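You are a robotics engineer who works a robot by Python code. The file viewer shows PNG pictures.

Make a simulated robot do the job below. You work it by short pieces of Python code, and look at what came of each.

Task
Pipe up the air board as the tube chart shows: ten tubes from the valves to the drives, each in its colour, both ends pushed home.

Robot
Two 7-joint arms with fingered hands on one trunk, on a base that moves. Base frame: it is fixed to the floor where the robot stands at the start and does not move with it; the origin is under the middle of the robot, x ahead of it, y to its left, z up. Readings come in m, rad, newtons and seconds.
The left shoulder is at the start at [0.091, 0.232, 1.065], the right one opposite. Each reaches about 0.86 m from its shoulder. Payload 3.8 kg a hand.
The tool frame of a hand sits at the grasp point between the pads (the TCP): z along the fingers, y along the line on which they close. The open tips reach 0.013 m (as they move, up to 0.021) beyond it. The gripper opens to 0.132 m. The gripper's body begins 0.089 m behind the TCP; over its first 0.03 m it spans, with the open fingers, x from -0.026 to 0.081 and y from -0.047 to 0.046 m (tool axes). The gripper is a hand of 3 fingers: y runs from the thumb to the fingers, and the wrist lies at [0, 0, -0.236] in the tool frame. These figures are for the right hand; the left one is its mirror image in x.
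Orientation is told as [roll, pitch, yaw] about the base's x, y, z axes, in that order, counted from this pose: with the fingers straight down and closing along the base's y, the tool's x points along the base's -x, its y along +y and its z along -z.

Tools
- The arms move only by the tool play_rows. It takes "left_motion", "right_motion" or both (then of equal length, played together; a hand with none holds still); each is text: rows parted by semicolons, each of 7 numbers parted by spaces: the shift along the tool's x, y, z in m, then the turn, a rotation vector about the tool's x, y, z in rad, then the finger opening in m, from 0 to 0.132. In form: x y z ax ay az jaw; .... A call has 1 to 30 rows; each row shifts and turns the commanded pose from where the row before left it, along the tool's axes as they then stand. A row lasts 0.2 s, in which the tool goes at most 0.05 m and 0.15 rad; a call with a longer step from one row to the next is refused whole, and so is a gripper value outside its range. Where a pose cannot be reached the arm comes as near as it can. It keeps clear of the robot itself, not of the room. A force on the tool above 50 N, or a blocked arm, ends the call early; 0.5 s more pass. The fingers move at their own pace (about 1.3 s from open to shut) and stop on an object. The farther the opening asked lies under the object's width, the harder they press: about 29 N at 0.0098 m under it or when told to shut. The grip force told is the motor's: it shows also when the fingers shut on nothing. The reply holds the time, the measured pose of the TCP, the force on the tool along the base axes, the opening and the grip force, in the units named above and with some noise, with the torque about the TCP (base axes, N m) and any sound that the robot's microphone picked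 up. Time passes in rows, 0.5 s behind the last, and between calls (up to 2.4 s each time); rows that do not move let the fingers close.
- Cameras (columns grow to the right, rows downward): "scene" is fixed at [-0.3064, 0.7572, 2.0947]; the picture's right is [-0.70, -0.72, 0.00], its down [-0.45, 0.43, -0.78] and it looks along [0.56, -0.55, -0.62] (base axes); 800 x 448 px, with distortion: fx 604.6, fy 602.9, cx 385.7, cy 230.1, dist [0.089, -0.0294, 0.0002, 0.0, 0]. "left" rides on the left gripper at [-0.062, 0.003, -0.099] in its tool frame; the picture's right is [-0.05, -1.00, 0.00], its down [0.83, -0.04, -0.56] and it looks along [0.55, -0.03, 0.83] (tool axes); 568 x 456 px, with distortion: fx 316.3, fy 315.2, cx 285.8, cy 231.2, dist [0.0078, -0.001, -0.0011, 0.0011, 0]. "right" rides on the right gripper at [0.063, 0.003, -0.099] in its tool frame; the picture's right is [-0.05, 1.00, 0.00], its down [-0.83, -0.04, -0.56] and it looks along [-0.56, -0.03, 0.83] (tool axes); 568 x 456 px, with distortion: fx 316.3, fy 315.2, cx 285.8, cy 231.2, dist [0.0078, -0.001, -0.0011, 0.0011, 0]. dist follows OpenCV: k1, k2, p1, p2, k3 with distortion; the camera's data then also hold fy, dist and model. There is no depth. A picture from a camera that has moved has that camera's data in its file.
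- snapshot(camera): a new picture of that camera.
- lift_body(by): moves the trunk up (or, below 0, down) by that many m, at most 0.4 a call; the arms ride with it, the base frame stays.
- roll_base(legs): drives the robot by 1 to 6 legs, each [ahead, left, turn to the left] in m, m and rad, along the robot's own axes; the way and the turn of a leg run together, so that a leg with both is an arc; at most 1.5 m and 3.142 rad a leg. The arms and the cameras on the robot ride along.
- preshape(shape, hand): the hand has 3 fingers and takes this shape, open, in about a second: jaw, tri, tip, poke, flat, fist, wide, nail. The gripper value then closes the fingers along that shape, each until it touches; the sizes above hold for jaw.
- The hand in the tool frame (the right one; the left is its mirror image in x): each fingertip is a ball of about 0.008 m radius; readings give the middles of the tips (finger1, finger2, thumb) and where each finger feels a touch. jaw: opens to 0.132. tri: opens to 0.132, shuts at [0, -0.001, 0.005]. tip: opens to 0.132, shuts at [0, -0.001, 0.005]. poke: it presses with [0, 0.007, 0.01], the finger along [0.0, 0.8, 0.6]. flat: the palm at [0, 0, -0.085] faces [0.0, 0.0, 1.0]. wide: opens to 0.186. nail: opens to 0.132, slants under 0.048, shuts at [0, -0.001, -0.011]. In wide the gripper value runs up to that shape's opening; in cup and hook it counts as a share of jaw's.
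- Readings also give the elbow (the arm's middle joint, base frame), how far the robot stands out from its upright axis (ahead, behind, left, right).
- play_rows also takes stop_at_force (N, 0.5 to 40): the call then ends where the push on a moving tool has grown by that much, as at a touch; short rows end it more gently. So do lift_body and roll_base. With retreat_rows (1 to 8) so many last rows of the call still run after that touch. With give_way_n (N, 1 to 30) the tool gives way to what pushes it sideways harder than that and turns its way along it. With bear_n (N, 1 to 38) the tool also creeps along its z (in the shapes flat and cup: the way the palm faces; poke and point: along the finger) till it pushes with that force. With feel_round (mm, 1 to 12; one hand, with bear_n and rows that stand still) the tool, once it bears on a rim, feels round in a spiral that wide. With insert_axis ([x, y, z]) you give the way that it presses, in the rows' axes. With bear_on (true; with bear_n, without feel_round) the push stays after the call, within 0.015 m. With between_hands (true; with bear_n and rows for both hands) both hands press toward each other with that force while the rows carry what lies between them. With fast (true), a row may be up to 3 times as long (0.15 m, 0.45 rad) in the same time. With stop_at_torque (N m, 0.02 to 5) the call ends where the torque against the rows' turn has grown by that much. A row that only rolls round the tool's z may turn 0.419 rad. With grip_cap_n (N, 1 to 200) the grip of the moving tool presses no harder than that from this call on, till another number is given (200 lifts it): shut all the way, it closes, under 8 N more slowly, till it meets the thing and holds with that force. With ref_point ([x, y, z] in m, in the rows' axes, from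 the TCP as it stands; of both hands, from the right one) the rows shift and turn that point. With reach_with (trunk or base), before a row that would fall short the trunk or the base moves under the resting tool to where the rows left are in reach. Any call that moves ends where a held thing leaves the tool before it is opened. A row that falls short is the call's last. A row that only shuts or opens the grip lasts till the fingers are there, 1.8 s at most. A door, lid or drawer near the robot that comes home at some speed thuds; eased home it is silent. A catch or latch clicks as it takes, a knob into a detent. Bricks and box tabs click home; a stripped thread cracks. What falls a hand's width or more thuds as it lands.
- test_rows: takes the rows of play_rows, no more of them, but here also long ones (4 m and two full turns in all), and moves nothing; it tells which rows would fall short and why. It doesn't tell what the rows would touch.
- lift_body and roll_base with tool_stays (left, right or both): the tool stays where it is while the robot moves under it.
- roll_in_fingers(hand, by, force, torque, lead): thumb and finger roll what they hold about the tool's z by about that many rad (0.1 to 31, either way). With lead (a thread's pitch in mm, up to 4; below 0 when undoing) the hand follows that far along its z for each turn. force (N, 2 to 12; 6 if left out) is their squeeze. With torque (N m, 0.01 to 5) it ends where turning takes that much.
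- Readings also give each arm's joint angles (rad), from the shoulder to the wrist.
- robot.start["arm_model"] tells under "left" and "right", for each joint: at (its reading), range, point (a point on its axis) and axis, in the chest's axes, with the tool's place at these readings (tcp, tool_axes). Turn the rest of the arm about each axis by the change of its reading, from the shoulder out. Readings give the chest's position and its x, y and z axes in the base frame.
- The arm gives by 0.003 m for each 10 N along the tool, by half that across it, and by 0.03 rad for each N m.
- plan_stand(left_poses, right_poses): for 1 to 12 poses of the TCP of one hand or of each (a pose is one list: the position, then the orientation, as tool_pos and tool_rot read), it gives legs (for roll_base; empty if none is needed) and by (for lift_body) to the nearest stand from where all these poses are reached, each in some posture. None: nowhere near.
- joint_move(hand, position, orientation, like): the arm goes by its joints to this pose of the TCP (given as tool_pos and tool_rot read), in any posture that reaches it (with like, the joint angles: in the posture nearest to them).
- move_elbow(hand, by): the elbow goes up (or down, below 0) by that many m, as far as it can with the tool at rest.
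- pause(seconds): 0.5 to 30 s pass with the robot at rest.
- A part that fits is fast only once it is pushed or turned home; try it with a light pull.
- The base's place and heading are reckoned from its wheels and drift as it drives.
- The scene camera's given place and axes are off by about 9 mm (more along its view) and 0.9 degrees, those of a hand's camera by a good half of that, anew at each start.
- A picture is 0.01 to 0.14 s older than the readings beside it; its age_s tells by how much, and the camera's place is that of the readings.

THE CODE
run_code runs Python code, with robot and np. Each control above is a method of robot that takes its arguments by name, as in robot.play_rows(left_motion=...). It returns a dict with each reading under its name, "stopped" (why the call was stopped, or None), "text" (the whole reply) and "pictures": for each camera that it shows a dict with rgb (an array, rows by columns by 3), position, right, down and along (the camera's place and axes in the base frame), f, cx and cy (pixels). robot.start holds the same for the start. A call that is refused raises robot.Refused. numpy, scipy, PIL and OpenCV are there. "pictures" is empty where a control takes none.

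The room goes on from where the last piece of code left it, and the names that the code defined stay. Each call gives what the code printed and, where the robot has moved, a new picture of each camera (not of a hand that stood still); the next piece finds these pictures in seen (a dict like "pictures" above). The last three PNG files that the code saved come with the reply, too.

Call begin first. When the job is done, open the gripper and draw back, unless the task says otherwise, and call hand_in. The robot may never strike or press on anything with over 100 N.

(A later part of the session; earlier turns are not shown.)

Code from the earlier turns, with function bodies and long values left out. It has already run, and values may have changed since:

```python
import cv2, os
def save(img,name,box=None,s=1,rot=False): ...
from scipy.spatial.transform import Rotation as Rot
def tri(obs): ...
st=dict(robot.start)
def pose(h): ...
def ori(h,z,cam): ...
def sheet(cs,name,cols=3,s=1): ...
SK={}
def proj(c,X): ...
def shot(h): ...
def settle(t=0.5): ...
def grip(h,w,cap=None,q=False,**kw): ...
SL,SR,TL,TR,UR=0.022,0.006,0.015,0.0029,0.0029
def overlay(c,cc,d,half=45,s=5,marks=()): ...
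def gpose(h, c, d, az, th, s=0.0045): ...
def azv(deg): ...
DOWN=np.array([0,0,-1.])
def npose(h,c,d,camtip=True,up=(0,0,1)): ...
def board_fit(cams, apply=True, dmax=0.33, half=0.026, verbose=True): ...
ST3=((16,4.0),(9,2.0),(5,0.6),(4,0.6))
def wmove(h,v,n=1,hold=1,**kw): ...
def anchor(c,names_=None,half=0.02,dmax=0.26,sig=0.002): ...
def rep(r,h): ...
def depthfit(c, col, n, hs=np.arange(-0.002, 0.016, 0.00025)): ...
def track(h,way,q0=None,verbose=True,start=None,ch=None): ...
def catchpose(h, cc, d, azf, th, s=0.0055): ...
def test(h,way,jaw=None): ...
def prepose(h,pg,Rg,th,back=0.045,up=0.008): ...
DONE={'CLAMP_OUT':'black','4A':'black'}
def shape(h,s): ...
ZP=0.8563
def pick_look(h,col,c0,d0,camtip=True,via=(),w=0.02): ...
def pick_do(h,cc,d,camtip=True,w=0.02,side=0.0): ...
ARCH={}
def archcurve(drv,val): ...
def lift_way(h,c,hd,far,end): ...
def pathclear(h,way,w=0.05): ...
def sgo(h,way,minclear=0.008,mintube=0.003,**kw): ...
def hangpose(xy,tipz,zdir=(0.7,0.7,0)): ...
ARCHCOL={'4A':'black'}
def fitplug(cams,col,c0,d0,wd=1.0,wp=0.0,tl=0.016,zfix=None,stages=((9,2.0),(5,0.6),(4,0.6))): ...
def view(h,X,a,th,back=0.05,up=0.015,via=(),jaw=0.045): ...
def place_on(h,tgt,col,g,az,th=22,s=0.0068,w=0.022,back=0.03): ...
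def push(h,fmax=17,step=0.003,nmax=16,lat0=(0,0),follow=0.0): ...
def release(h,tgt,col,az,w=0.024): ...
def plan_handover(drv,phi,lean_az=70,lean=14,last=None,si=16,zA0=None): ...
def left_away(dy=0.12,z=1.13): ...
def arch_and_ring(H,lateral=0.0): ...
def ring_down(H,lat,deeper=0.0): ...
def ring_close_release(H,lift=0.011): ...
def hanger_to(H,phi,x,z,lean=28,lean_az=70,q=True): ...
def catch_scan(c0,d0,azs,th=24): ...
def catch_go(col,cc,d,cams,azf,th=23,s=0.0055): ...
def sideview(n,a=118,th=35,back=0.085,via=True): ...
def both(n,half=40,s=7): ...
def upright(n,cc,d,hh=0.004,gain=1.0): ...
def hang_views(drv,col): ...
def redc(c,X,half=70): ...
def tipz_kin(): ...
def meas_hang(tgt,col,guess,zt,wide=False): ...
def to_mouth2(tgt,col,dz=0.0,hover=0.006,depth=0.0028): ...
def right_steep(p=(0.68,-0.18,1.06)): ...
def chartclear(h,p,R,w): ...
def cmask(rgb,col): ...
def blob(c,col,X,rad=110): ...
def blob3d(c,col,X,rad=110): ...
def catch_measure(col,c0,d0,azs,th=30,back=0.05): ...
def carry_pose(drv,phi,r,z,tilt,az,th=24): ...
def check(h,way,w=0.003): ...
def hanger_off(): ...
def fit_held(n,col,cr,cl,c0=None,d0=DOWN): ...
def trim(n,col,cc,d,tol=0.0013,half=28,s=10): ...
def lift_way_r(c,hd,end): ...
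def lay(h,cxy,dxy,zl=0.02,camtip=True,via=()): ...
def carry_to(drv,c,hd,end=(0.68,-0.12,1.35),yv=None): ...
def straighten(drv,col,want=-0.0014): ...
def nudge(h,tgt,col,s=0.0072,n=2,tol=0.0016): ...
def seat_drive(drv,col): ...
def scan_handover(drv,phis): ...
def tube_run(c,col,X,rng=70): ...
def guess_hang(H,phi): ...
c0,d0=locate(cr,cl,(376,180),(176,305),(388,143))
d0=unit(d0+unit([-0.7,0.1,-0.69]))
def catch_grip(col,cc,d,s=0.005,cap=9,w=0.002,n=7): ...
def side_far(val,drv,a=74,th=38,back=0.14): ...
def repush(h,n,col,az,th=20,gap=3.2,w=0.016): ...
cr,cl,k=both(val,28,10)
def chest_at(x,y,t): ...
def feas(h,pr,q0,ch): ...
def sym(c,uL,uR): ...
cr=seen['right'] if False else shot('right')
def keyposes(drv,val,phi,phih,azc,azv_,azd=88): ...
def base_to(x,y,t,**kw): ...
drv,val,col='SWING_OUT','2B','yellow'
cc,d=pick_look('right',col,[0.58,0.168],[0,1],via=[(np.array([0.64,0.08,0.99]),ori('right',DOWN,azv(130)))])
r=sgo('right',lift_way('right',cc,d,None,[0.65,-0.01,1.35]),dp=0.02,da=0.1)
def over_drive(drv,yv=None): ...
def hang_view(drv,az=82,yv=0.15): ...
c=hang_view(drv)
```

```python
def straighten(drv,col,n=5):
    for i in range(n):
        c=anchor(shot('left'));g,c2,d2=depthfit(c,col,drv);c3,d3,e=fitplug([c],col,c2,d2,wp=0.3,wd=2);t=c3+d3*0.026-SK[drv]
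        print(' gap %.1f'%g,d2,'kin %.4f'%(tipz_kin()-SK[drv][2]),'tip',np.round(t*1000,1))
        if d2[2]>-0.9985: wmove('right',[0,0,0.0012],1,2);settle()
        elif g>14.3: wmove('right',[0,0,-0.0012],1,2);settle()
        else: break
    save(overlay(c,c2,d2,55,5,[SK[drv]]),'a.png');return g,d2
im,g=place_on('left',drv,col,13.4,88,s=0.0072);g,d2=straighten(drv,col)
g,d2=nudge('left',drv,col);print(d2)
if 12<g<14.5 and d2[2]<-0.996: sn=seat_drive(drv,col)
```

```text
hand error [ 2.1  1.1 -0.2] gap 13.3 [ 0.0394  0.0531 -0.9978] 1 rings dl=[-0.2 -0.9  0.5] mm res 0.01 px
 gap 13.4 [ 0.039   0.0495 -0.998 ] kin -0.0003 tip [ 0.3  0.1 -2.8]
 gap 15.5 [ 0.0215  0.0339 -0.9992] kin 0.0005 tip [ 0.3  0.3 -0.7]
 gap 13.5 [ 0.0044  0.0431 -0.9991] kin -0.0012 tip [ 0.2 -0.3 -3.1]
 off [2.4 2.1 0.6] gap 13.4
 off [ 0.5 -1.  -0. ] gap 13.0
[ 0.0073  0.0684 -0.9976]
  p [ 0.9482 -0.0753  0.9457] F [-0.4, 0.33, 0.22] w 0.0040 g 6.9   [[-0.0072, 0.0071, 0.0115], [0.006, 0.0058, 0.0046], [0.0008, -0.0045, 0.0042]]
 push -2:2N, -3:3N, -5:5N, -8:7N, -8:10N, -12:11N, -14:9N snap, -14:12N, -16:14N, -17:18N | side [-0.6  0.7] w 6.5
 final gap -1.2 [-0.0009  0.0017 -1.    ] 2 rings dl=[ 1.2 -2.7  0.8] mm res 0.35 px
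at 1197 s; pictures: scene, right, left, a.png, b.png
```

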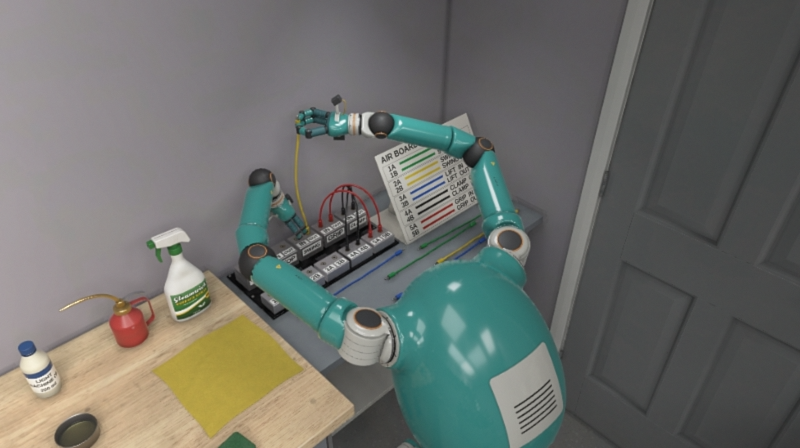

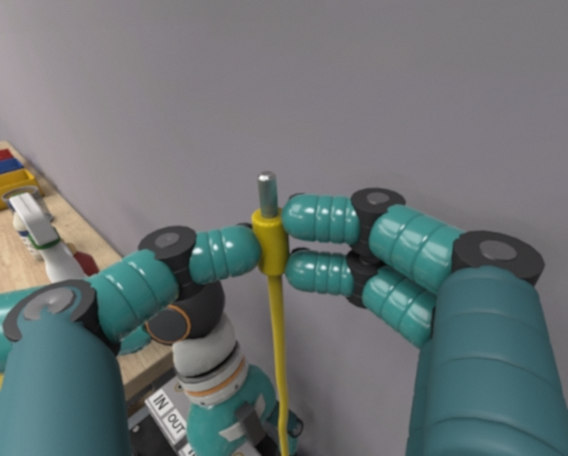

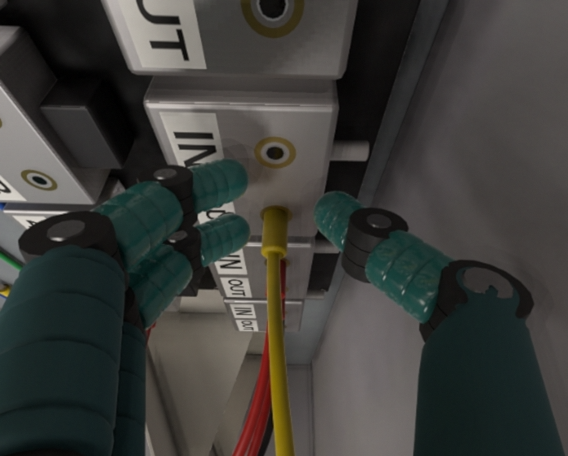

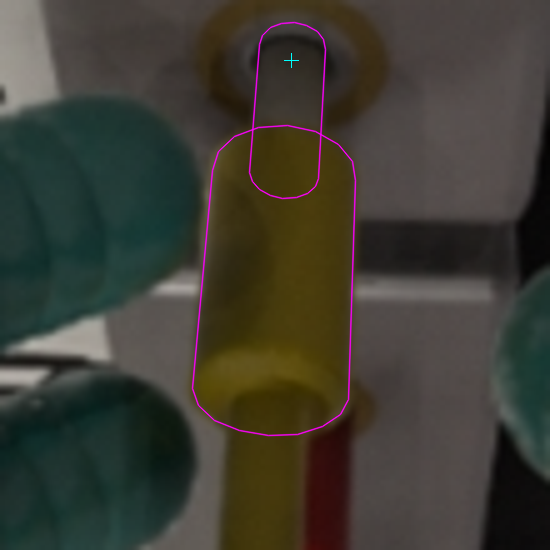

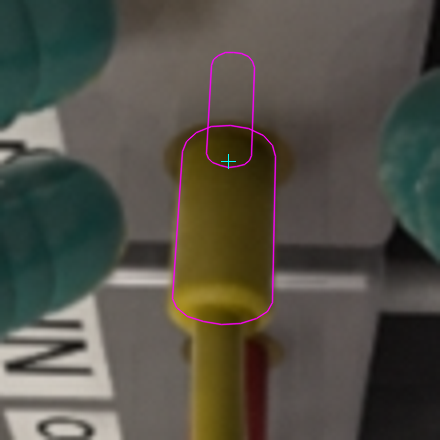

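```python
def handover(drv,col,phi,lean=18):
    H=plan_handover(drv,phi,lean=lean)
    c=arch_and_ring(H);lat,w,runs,wexp=tube_run(c,col,H['W'][H['si']]);print('lat %.4f'%lat,w,runs,'%.1f'%wexp);ok=False
    if abs(lat)<0.02 and abs(w-wexp)<3:
        c=ring_down(H,lat,0.002);lat,w,runs,wexp=tube_run(c,col,H['pr2']+H['Rh']@[0,0,-0.035]);print('lat %.4f'%lat,w,runs,'%.1f'%wexp);ok=abs(lat)<0.008 and w>=19
    return H,ok
left_away(0.17);scan_handover(drv,(142,))
H,ok=handover(drv,col,142)
if ok:
    ring_close_release(H);sheet([shot('left'),shot('right')],'b.png',2)
```

```text
track right margin 0.28 err 0.0000 clear 0.088 upper-chart [ 1.88  0.8  -1.32  2.21 -0.12 -0.84  0.87] [ 0.66 -0.42  1.04]
142 every row is in reach (np.float64(0.1161840811552434), '4A at z0.97 toolz -112') (np.float64(0.08253585756457474), '5A at z1.04 toolz 4')
  p [0.7824 0.0648 1.0296] F [-0.5, -0.1, -0.4] w 0.0069 g 8.8   [[0.0122, 0.0053, -0.0093], [-0.0113, 0.0044, -0.0099], [-0.0001, -0.0068, -0.0093]]
lat 0.0116 11 [(11, np.float64(253.0))] 12.7
lat 0.0005 21 [(21, np.float64(282.0))] 21.2
ring w 0.0000 None
at 1223 s; pictures: scene, right, left, a.png, b.png
```

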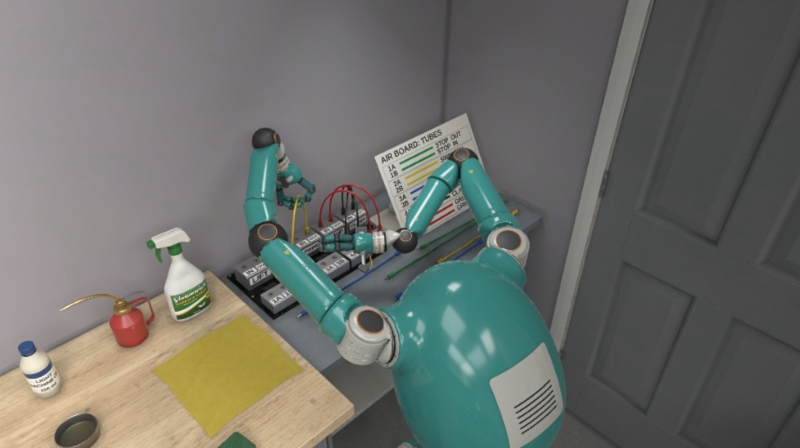

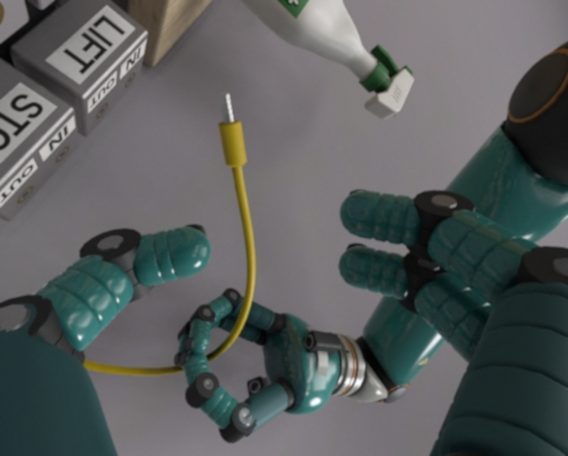

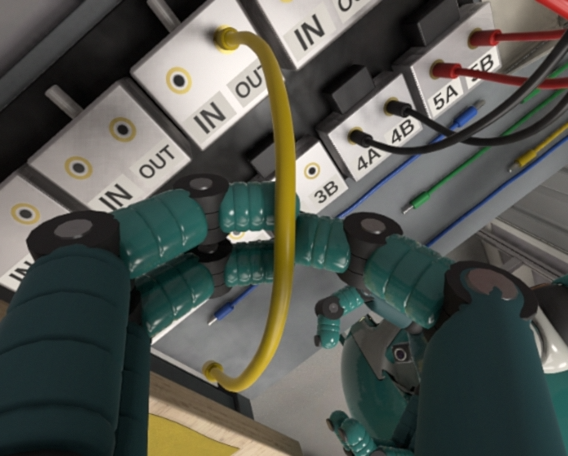

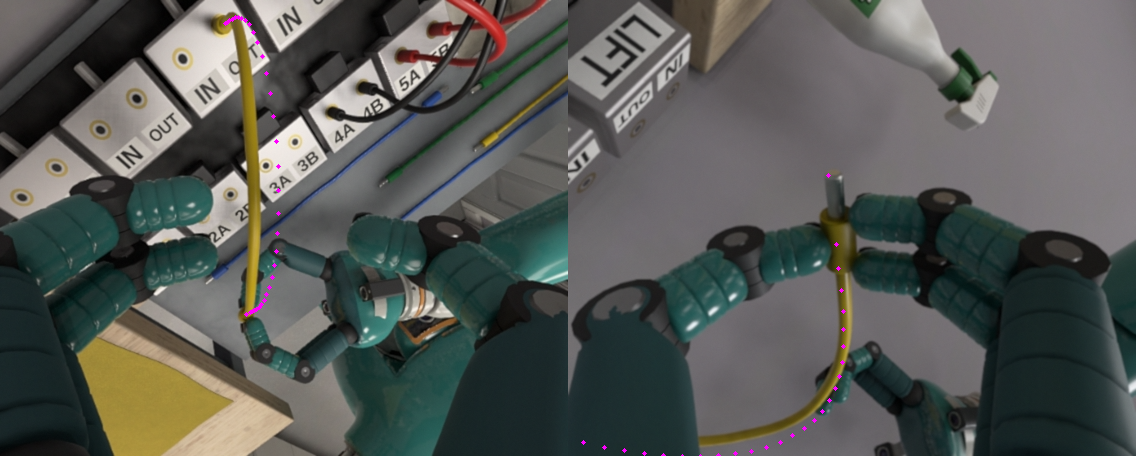

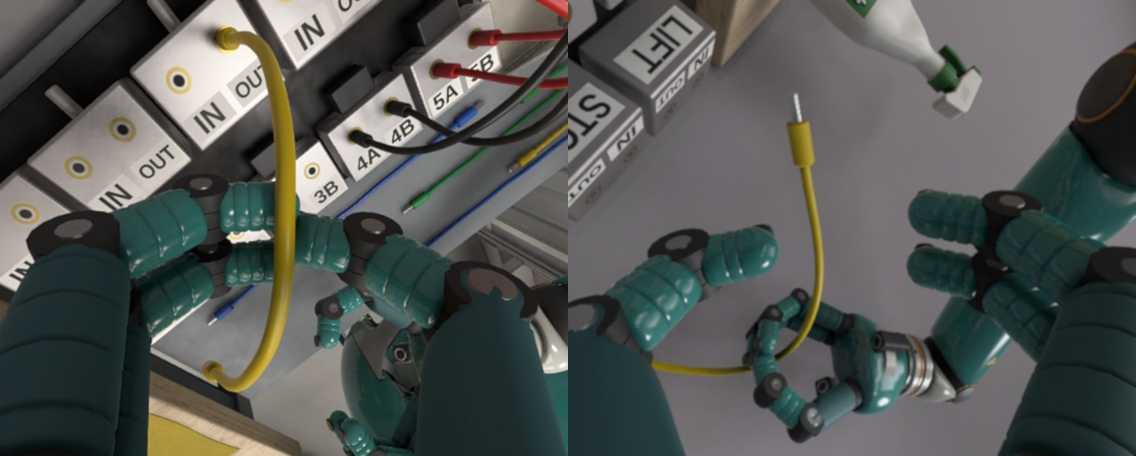

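```python
right_steep((0.68,-0.05,1.06))
hanger_to(H,153,0.09,0.14)
c0,d0=guess_hang(H,153);cr=shot('right');cl=shot('left');print(c0,d0,proj(cr,c0),proj(cl,c0))
catch_scan(c0,d0,(175,190,205),27)
cams,cc,d,e=catch_measure(col,c0,d0,(225,182))
```

```text
track right margin 0.00 err 0.0373 clear 0.101 cam-shelf [ 2.58  0.89 -1.2   2.18  1.67 -1.48 -0.05] [ 0.61 -0.39  1.24]
tubes (np.float64(0.10552894296014494), '4A at z0.96 toolz -45')
Traceback (most recent call last):
  File "code181", line 1, in <module>
    right_steep((0.68,-0.05,1.06))
    ~~~~~~~~~~~^^^^^^^^^^^^^^^^^^^
  File "code122", line 3, in right_steep
    sgo('right',[(p0-R[:,2]*0.04,R),(np.array(p),ori('right',[0.6,0.25,-1],azv(200)))],jaw=0.045);shape('right','jaw');grip('right',0.05,q=True)
    ~~~^^^^^^^^^^^^^^^^^^^^^^^^^^^^^^^^^^^^^^^^^^^^^^^^^^^^^^^^^^^^^^^^^^^^^^^^^^^^^^^^^^^^^^^^^^
  File "code79", line 9, in sgo
    if e>0.004 or cl[0]<minclear or tc[0]<mintube: track(h,way);print('tubes',tc);raise RuntimeError('path not safe')
                                                                                  ^^^^^^^^^^^^^^^^^^^^^^^^^^^^^^^^^^^
RuntimeError: path not safe
at 1223 s; pictures: none, as the robot has not moved
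```

```python
p0,R=pose('right');print(p0,st['right_joint angles'])
Rs_=ori('right',[0.5,0.25,-1],azv(200))
Rm=R@Rot.from_rotvec(Rot.from_matrix(R.T@Rs_).as_rotvec()*0.5).as_matrix()
for w in ([(np.array([0.70,-0.03,1.06]),Rs_)],[(np.array([0.72,-0.01,1.04]),Rm),(np.array([0.69,-0.04,1.04]),Rs_)],[(np.array([0.73,0.0,1.03]),Rm),(np.array([0.70,-0.03,1.03]),Rs_)]): check('right',w,0.045)
```

```text
[0.7484 0.0229 1.0302] [2.253, 0.96, -1.717, 2.414, -0.281, -0.963, 1.293]
track right margin 0.06 err 0.0001 clear 0.114 cam-shelf [ 2.58  0.84 -1.24  2.04  1.71 -1.45 -0.14] [ 0.62 -0.38  1.24]
 chart (np.float64(0.2131),) tubes (np.float64(0.10932923358862111), '4A at z0.97 toolz -45') every row is in reach
track right margin 0.05 err 0.0001 clear 0.113 cam-shelf [ 2.56  0.87 -1.25  2.13  1.69 -1.42 -0.09] [ 0.62 -0.39  1.24]
 chart (np.float64(0.2126),) tubes (np.float64(0.10867022192366393), '4A at z0.97 toolz -45') every row is in reach
track right margin 0.07 err 0.0001 clear 0.111 cam-shelf [ 2.55  0.84 -1.29  2.1   1.66 -1.39 -0.09] [ 0.63 -0.38  1.23]
 chart (np.float64(0.2116),) tubes (np.float64(0.10798461147166542), '4A at z0.97 toolz -45') every row is in reach
at 1223 s; pictures: scene
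```

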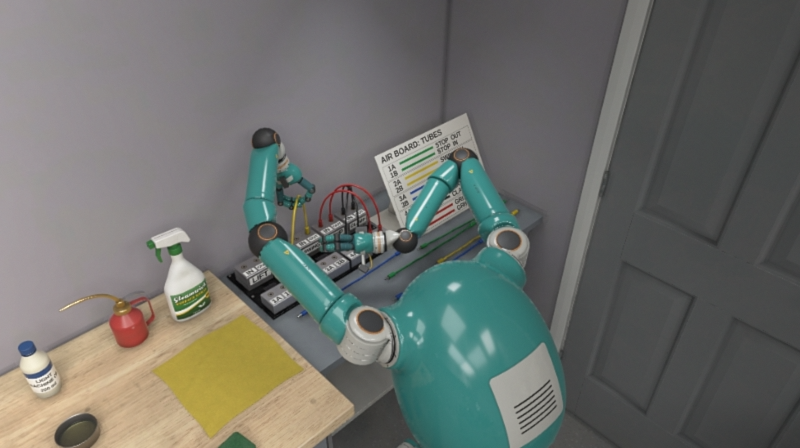

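```python
def right_steep(p):
    sgo('right',[(np.array(p),ori('right',[0.5,0.25,-1],azv(200)))],jaw=0.045);shape('right','jaw');grip('right',0.05,q=True)
right_steep((0.69,-0.04,1.06))
hanger_to(H,153,0.09,0.14)
c0,d0=guess_hang(H,153);cr=shot('right');cl=shot('left');print(c0,d0,proj(cr,c0),proj(cl,c0))
catch_scan(c0,d0,(175,190,205),27)
cams,cc,d,e=catch_measure(col,c0,d0,(225,182))
```

```text
hanger clear (np.float64(0.09697831412454222), '4A at z1.01 toolz 4')
[0.7521 0.0439 0.9963] [-0.5914  0.4141 -0.6919] [[358.8944 196.2646]] [[201.6077 365.2945]]
track right margin 0.23 err 0.0001 clear 0.104 upper-chart [ 2.23  0.56 -1.09  1.36  2.01 -1.51 -0.1 ] [ 0.68 -0.32  1.13]
   175 every row is in reach (np.float64(0.12517306680503618), '4A at z0.98 toolz -45')
track right margin 0.25 err 0.0001 clear 0.093 fore-chart [ 2.16  0.62 -1.06  1.46  2.   -1.4  -0.32] [ 0.68 -0.34  1.11]
   190 every row is in reach (np.float64(0.1148458108740666), '4A at z0.98 toolz -45')
track right margin 0.26 err 0.0001 clear 0.080 fore-chart [ 2.08  0.67 -1.01  1.51  2.01 -1.32 -0.58] [ 0.68 -0.36  1.09]
   205 every row is in reach (np.float64(0.1043299717484523), '4A at z1.00 toolz -112')
blob [0.6991 0.0125 1.027 ] [0.0084 0.0084] fit [0.7028 0.0178 1.0198] [-0.9952  0.0579 -0.0783] 0.44 ['1 rings dl=[-0.1 -0.5 -0.3] mm res 0.00 px', '0 rings dl=[0. 0. 0.] mm res 0.00 px']
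at 1238 s; pictures: scene, right, left, b.png
```

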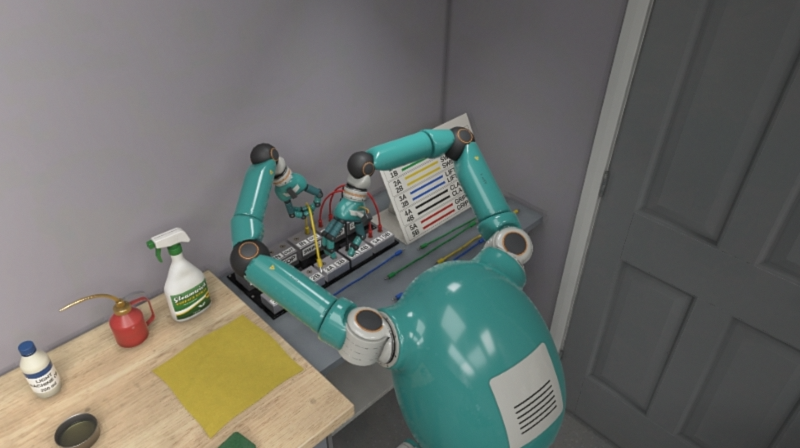

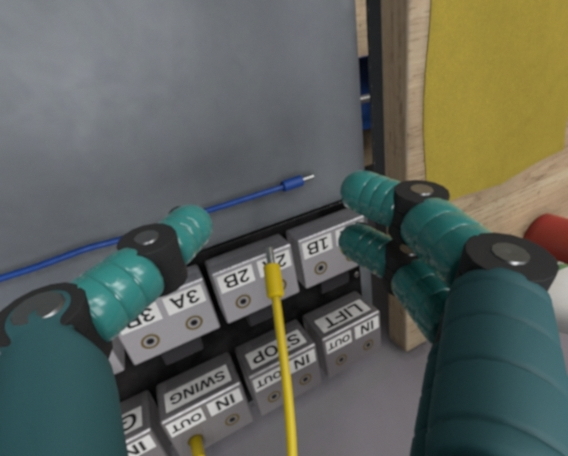

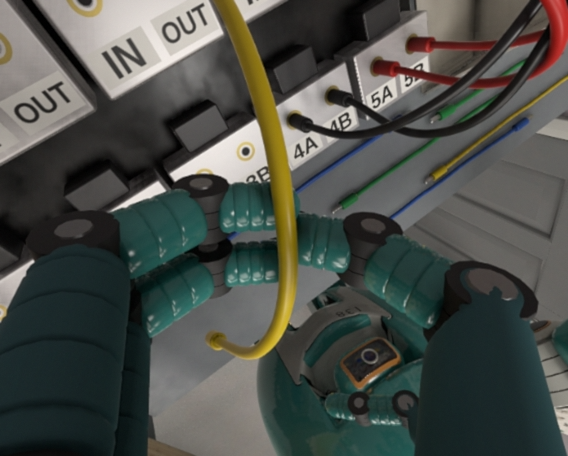

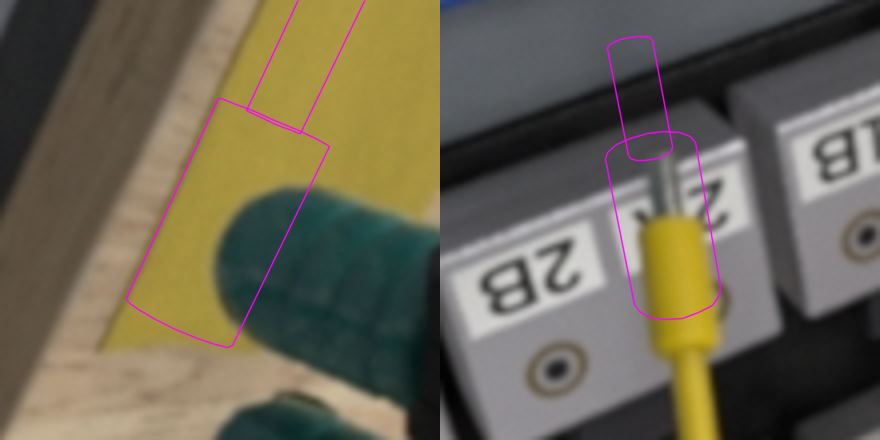

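```python
def blob(c,col,X,rad=75):
    m=cv2.morphologyEx(cmask(c['rgb'],col).astype(np.uint8),cv2.MORPH_CLOSE,np.ones((5,5),np.uint8))
    rexp=316*SR/((X-c['position'])@np.array(c['along']));kk=int(rexp*1.6)*2+1
    big=cv2.dilate(cv2.morphologyEx(m,cv2.MORPH_OPEN,cv2.getStructuringElement(cv2.MORPH_ELLIPSE,(kk,kk))),np.ones((kk,kk),np.uint8));m=m&(1-big)
    dt=cv2.distanceTransform(m,cv2.DIST_L2,5)
    u=proj(c,X)[0];yy,xx=np.mgrid[:m.shape[0],:m.shape[1]];dt=dt*(np.hypot(xx-u[0],yy-u[1])<rad)
    mx=dt.max();n,lab=cv2.connectedComponents((dt>0.8*mx).astype(np.uint8));i=np.unravel_index(dt.argmax(),dt.shape);s=lab==lab[i]
    return np.array([xx[s].mean(),yy[s].mean()]),mx
def catch_measure(col,c0,d0,azs,th=30,back=0.05):
    cams=[];obs=[]
    for a in azs:
        pg,Rg=catchpose('right',c0,d0,a,th)
        sgo('right',[prepose('right',pg,Rg,th,back)],jaw=0.05);settle();c=anchor(shot('right'),dmax=0.3);cams.append(c)
        c1,u=blob3d(c,col,c0,75);obs.append((c,u))
        if np.linalg.norm(c1-c0)<0.035: c0=c1
    X,res=tri(obs);cc,d,e=fitplug(cams,col,X,d0,stages=ST3);print('blob',X,np.round(res,4),'fit',cc,d,'%.2f'%e,[c['anch'] for c in cams])
    save(np.hstack([overlay(c,cc,d,55,4) for c in cams]),'b.png');return cams,cc,d,e
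cr=shot('right');cl=shot('left');c0,res=tri([(cr,(274,279)),(cl,(215,341))]);print(c0,res)
cams,cc,d,e=catch_measure(col,c0,d0,(180,218))
if e<0.2: q=catch_go(col,cc,d,cams,190,27,0.005)
```

```text
[0.7431 0.0312 0.9779] [0.0006536316992461345, 0.0006536316992461714]
blob [0.7428 0.0279 0.9802] [0.0005 0.0005] fit [0.7427 0.0282 0.9794] [-0.6122  0.2979 -0.7324] 0.14 ['3 rings dl=[-0.6 -0.  -0.1] mm res 0.22 px', '1 rings dl=[-1.   0.5 -0.4] mm res 0.01 px']
in hand [0.7 0.9 4.9] [ 0.5028 -0.0021  0.8644] fit shift [-0.  -0.5 -1.9] 0.09 GP [0.     0.0027 0.0046]
at 1247 s; pictures: scene, right, b.png, a.png
```

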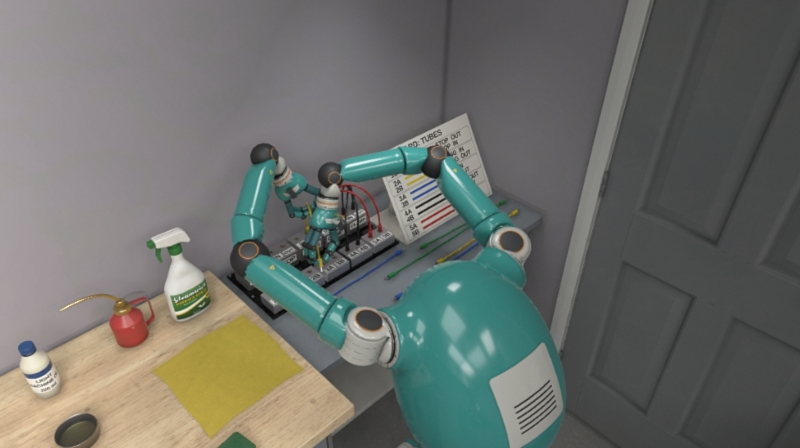

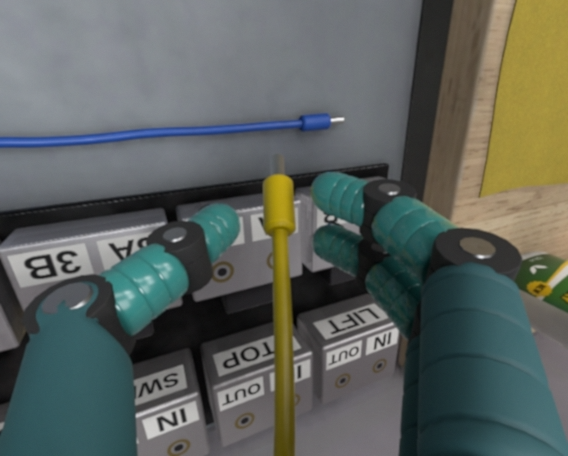

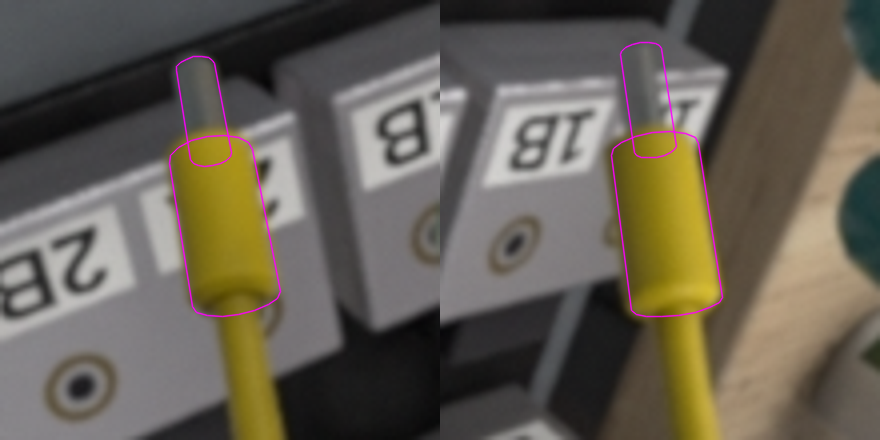

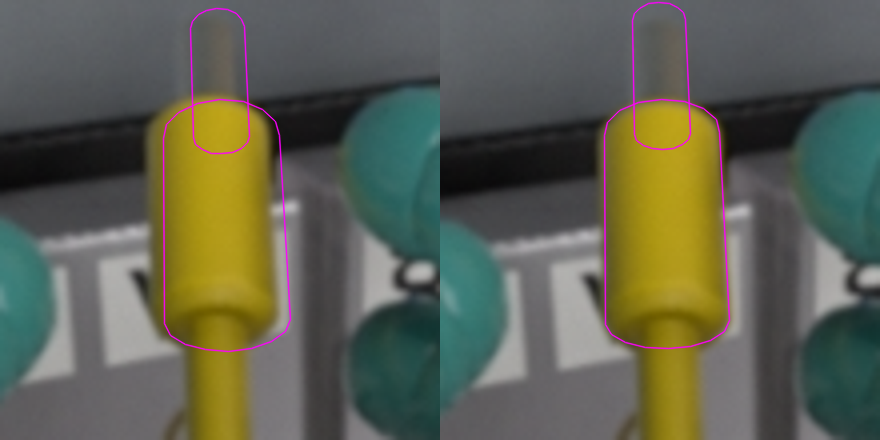

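```python
def good_grip(r):
    t=r.get('right_touch');f=r['right_fingertips']
    return t is not None and all(x is not None for x in t) and r['right_grasp_force']>5.5 and abs(f[0][1]-f[1][1])<0.0055 and r['right_grip_width']>0.0018
r=catch_grip(col,cc,d)
if good_grip(r):
    hanger_off();rep(st,'right')
    pg,Rg=gpose('right',SK[val]+[0,0,0.038],DOWN,azv(180),np.radians(22),0.005)
    way=[carry_pose(drv,148,0.2,0.96,20,185,25),(pg+[-0.008,0.004,0.008],Rg),(pg,Rg)];check('right',way)
    r=sgo('right',way,dp=0.01,da=0.05);settle();rep(st,'right')
    X=SK[val]+[0,0,0.03]
    for a,th,b in((100,33,0.09),(90,33,0.09),(80,33,0.09)):
        pg_,Rg_=gpose('left',X,DOWN,azv(a),np.radians(th));w=[(pg_+azv(a)*(b+0.02)+[0,0,0.1],Rg_),(pg_+azv(a)*b+[0,0,0.008],Rg_)]
        track('left',w);print(a,th,test('left',w,0.07)[:150])
```

```text
off [ 0.6 -1.8  0.7] 0.08
  p [0.7476 0.0235 0.9851] F [0.32, -0.25, 0.15] w 0.0037 g 8.7   [[0.0066, 0.0062, 0.0064], [-0.0065, 0.0044, 0.0016], [0.0008, -0.0034, 0.0042]]
[[0.0124, 0.0089, 0.0051], [-0.0125, 0.0049, 0.0037], [0.0001, -0.0092, 0.003]]
  p [0.7475 0.0235 0.985 ] F [0.06, 0.01, 0.2] w 0.0036 g 6.5   [[0.0071, 0.007, 0.0052], [-0.0054, 0.0051, 0.0023], [0.0015, -0.0037, 0.0044]]
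track right margin 0.53 err 0.0000 clear 0.112 cam-valves [ 2.41  0.48 -1.45  1.53  1.54 -1.47 -0.07] [ 0.67 -0.28  1.17]
 chart (np.float64(0.2344),) tubes (np.float64(0.09337427500843824), '4A at z0.96 toolz -45') every row is in reach
  p [0.8138 0.0142 0.9376] F [0.03, 0.09, -0.16] w 0.0034 g 6.8   [[0.0066, 0.006, 0.006], [-0.0063, 0.0047, 0.0018], [0.0011, -0.0042, 0.0039]]
track left margin 0.14 err 0.0000 clear 0.021 fore-bottle [ 1.94  1.67 -1.27  1.97 -1.    1.09  0.94] [0.56 0.44 1.13]
100 33 every row is in reach
track left margin 0.13 err 0.0000 clear -0.002 fore-bottle [ 1.98  1.58 -1.32  1.81 -0.91  1.19  0.68] [0.59 0.42 1.13]
90 33 every row is in reach
track left margin 0.13 err 0.0000 clear -0.021 fore-bottle [ 2.03  1.48 -1.38  1.64 -0.84  1.31  0.46] [0.61 0.4  1.13]
80 33 every row is in reach
at 1259 s; pictures: scene, right, left
```

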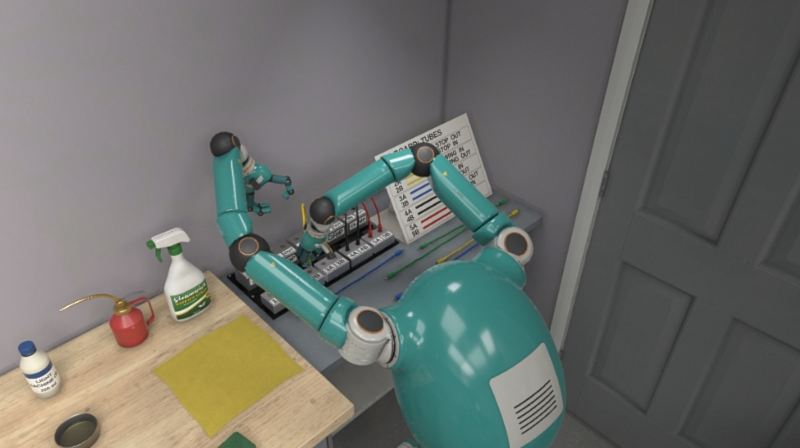

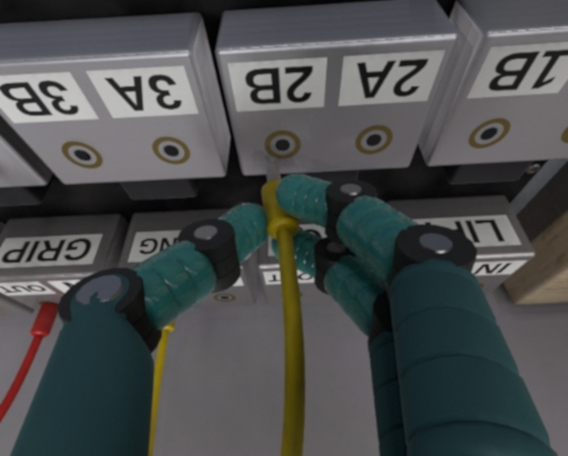

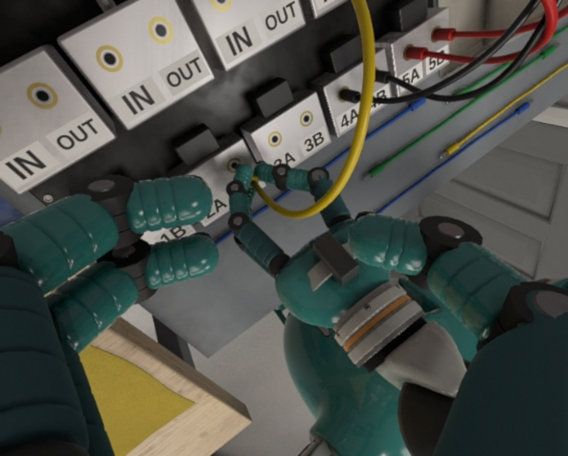

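```python
def side_scan(val,opts):
    X=SK[val]+[0,0,0.03]
    for a,th,b in opts:
        pg_,Rg_=gpose('left',X,DOWN,azv(a),np.radians(th));w=[(pg_+azv(a)*(b+0.02)+[0,0,0.1],Rg_),(pg_+azv(a)*b+[0,0,0.008],Rg_)]
        m,e,q,cl_=track('left',w,verbose=False);print(a,th,b,'m %.2f e %.3f clear %.3f %s'%(m,e,*cl_),test('left',w,0.07)[:120],'tubes %.3f'%pathclear('left',w,0.07)[0])
side_scan(val,[(112,26,0.085),(105,24,0.085),(120,30,0.09)])
shape('left','jaw');grip('left',0.07,q=True)
sideview(val,110,26,0.085)
cr,cl,k=both(val);cc,d=fit_held(val,col,cr,cl)
```

```text
112 26 0.085 m 0.15 e 0.000 clear 0.046 fore-bottle every row is in reach tubes 0.173
105 24 0.085 m 0.15 e 0.000 clear 0.047 fore-bottle every row is in reach tubes 0.173
120 30 0.09 m 0.15 e 0.000 clear 0.043 fore-bottle every row is in reach tubes 0.173
5 rings dl=[ 0.8 -0.5 -0.4] mm res 0.24 px | 6 rings dl=[-0.3  0.2  0.4] mm res 0.44 px
tip [ 4.8 -4.8 11.4] [ 0.1425 -0.0962 -0.9851] 0.34 (array([-0.0002,  0.0004,  0.0109]), array([ 0.2392, -0.0987,  0.9659]))
at 1268 s; pictures: scene, left, a.png, b.png
```

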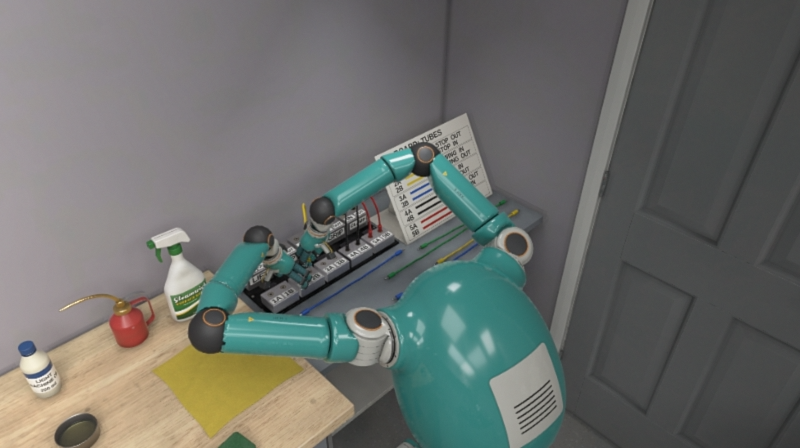

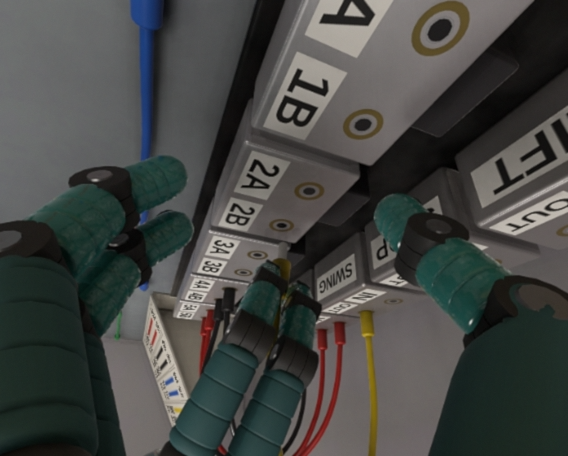

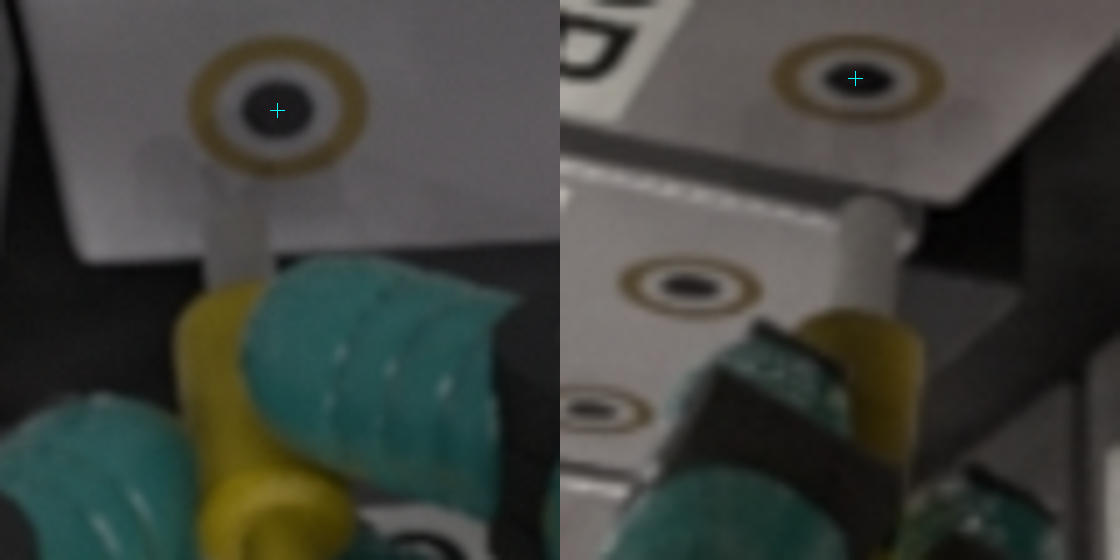

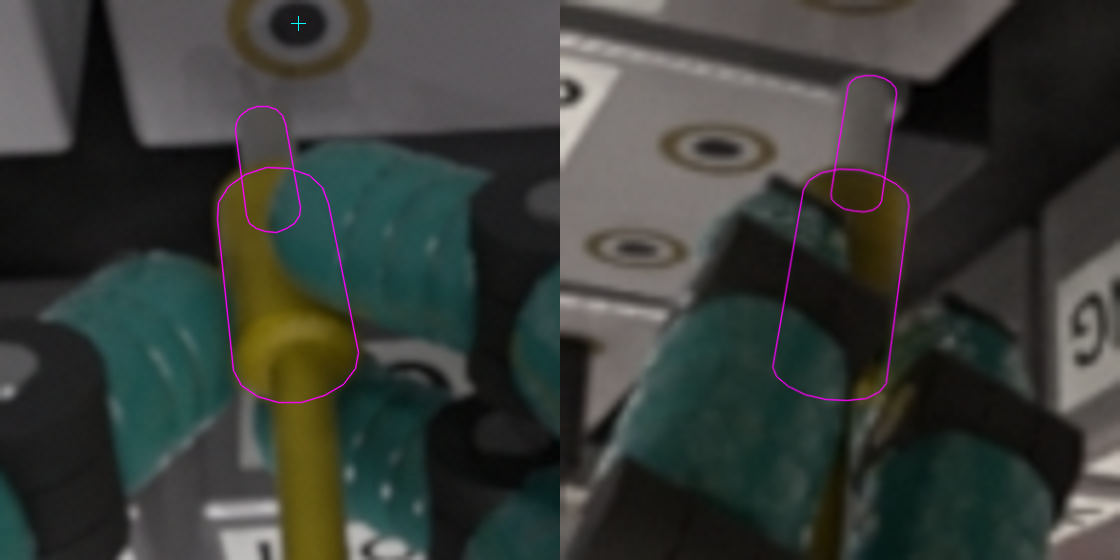

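```python
def align(val,col,cc,d,n=3):
    for i in range(n):
        cc1,d1=upright(val,cc,d,0.0035,0.9 if d[2]>-0.998 else 0.5)
        cl=anchor(shot('left'));cr=anchor(shot('right'));cc,d=fit_held(val,col,cr,cl,cc1,d1);e=cc+d*0.026-SK[val]
        if d[2]<-0.998 and np.linalg.norm(e[:2])<0.0018: return cc,d,True
    return cc,d,False
def seat_valve(val,col,cc,d,az,th=21):
    e=cc+d*0.026-SK[val];wmove('right',[-e[0]*0.8,-e[1]*0.8,min(0,0.001-e[2])],1,2)
    sn=push('right',fmax=17,nmax=9)
    if not sn:
        cl=anchor(shot('left'));g=depthfit(cl,col,val)[0];print(' no snap yet, gap %.1f'%g)
        if g>7: both(val);return False
        sn=repush('right',val,col,az,th)
    both(val);return sn
cc,d,ok=align(val,col,cc,d)
if ok: sn=seat_valve(val,col,cc,d,180)
```

```text
turn 8.9 deg, clear (np.float64(0.08898102724174987), '4A at z0.95 toolz -45')
tip [ 1.3 -0.5  5.6] [ 0.095  -0.0397 -0.9947] 0.34 (array([0.0013, 0.0014, 0.0078]), array([ 0.1659, -0.1316,  0.9773]))
 turn 5.3 deg, clear (np.float64(0.08608191218551006), '4A at z0.95 toolz -45')
tip [-1.5  1.7  2. ] [-0.0343  0.0257 -0.9991] 0.34 (array([0.0005, 0.0022, 0.0103]), array([ 0.2144, -0.1031,  0.9713]))
 turn 1.2 deg, clear (np.float64(0.08525009568810818), '4A at z0.95 toolz -45')
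tip [0.8 0.3 4.2] [ 0.0022  0.0176 -0.9998] 0.34 (array([0.0026, 0.0006, 0.0079]), array([ 0.1951, -0.1057,  0.9751]))
 push -1:0N, -5:1N, -9:4N, -10:4N, -13:7N, -14:10N, -15:12N, -20:9N snap, -21:13N | side [-0.4 -1. ] w 4.3
3 rings dl=[ 0.8 -0.6 -0.4] mm res 0.21 px | 5 rings dl=[ 0.2 -1.2 -0.4] mm res 0.15 px
at 1289 s; pictures: scene, right, b.png, a.png
```

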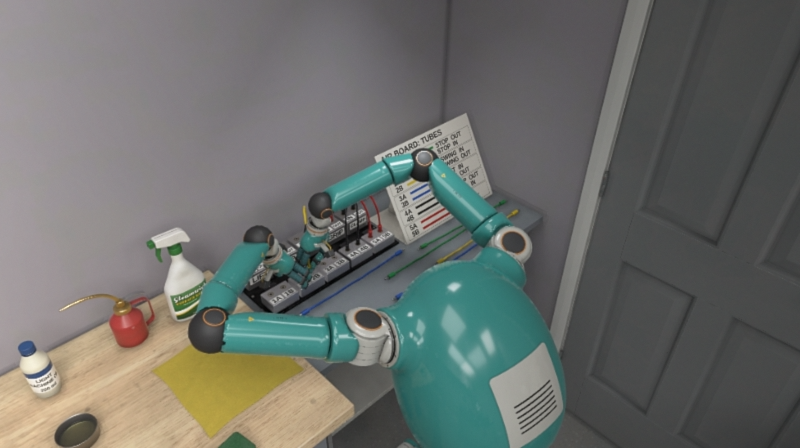

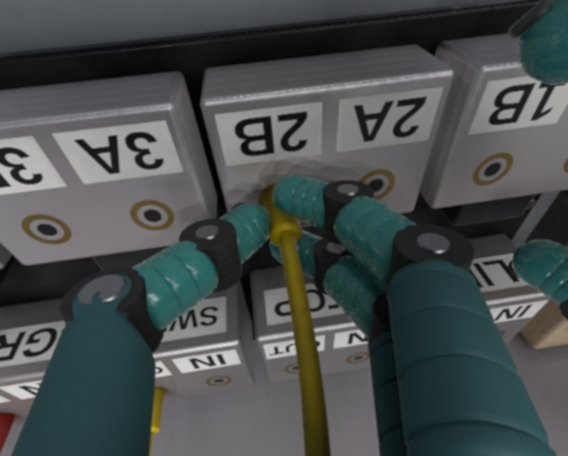

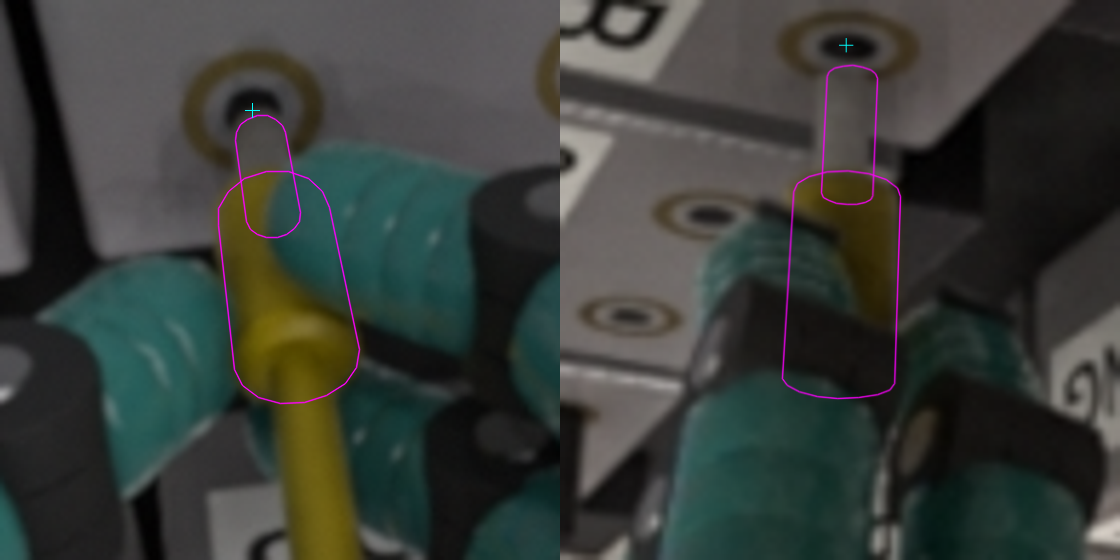

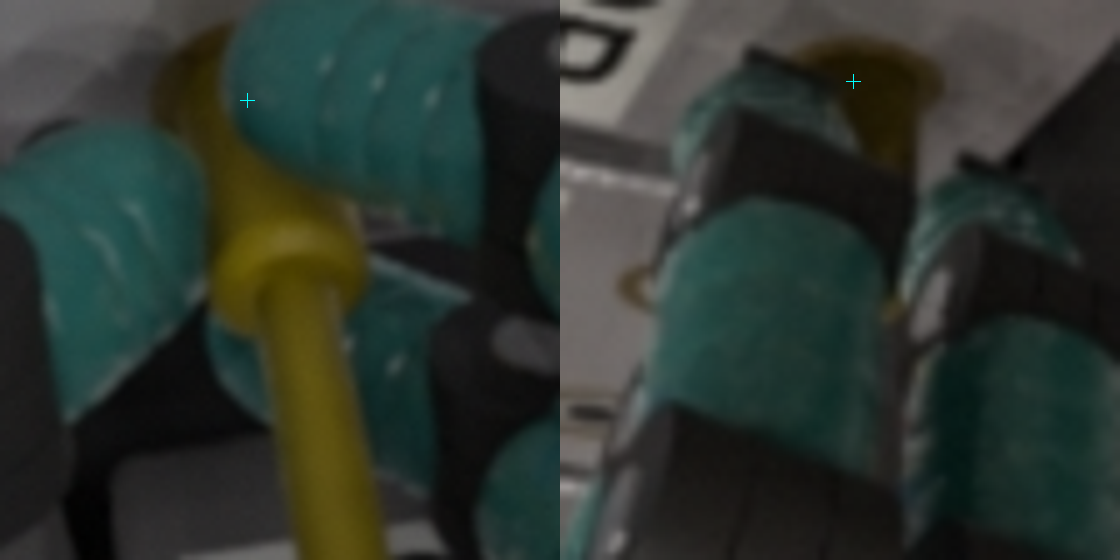

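```python
def finish_valve(val,drv,col,az,w=0.02,rp=None):
    im,g=release('right',val,col,az,w=w);save(im,'b.png')
    DONE[val]=col;ARCH[val]=archcurve(drv,val);ARCHCOL[val]=col
    p,R=pose('right');sgo('right',[(p+azv(az)*0.04+[0,0,0.015],R),(np.array([0.68,p[1]-0.04,1.02]) if rp is None else np.array(rp),ori('right',[0.1,0,-1],azv(165)))],jaw=w,mintube=-0.003)
    p,R=pose('left');sgo('left',[(p+[-0.02,0.03,0.07],R),(np.array([0.69,0.24,1.10]),ori('left',[0.2,-0.25,-1],azv(105)))],jaw=0.06)
finish_valve(val,drv,col,180)
drv,val,col='SWING_IN','2A','yellow'
pg,Rg=npose('right',np.array([0.609,-0.323,ZP]),np.array([0,1.,0]))
w=[(np.array([0.65,-0.2,0.98]),ori('right',DOWN,azv(125))),(pg+[0,0,0.06],Rg),(pg,Rg)];check('right',w,0.03)
for s_ in((0.22,-0.06,-0.08),(0.22,-0.12,-0.1),(0.24,-0.06,-0.25),(0.18,-0.06,-0.08)): print(s_,feas('right',(pg,Rg),[2.32,0.3,-1.42,1.6,1.76,-1.46,1.2],chest_at(*s_)))
```

```text
final gap -1.2 [-0.0309 -0.0137 -0.9994] 2 rings dl=[ 1.3 -0.7 -0.5] mm res 0.15 px
track right margin 0.00 err 0.0020 clear 0.057 hand-shelf [ 1.97  1.64 -1.37  2.51  1.72 -1.4   1.24] [ 0.49 -0.59  1.13]
 chart (np.float64(0.0789),) tubes (np.float64(0.11387085525733091), '4B at z1.00 toolz -47') every row is in reach
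(0.22, -0.06, -0.08) 0.25
(0.22, -0.12, -0.1) 0.27
(0.24, -0.06, -0.25) 0.33
(0.18, -0.06, -0.08) 0.40
at 1295 s; pictures: scene, right, left, b.png
```

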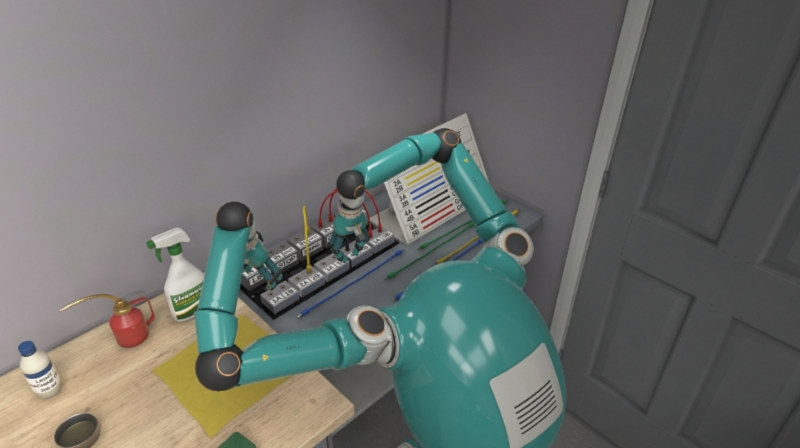

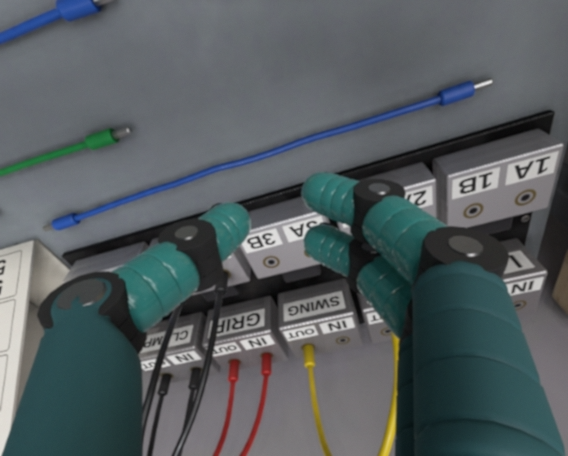

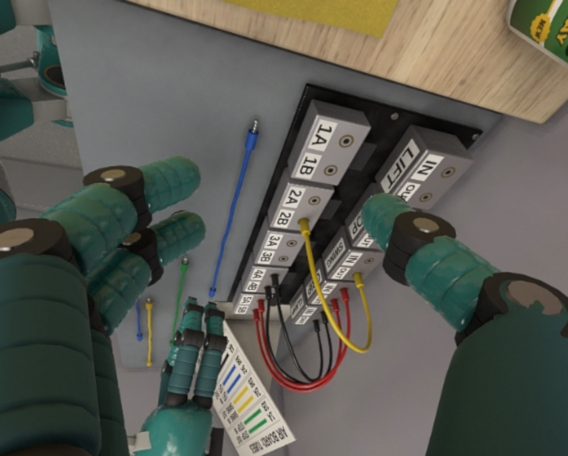

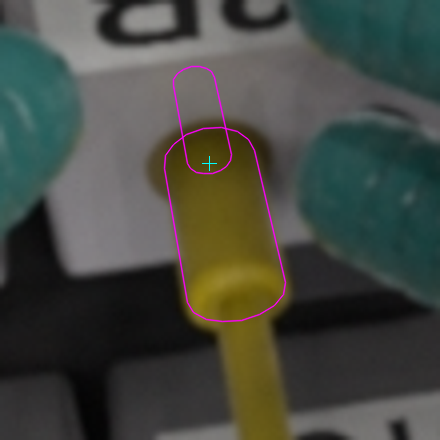

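```python
base_to(0.21,-0.055,-0.078)
cc,d=pick_look('right',col,[0.609,-0.323],[0,1],via=[(np.array([0.63,-0.2,0.98]),ori('right',DOWN,azv(125)))])
```

```text
base [0.2072, -0.0532, -0.077] None  []
plug [ 0.6088 -0.3262  0.8564] [ 0.6112 -0.3254  0.8564] [-0.0008  1.     -0.    ] 0.10 0.10
at 1304 s; pictures: scene, right, left, a.png
```

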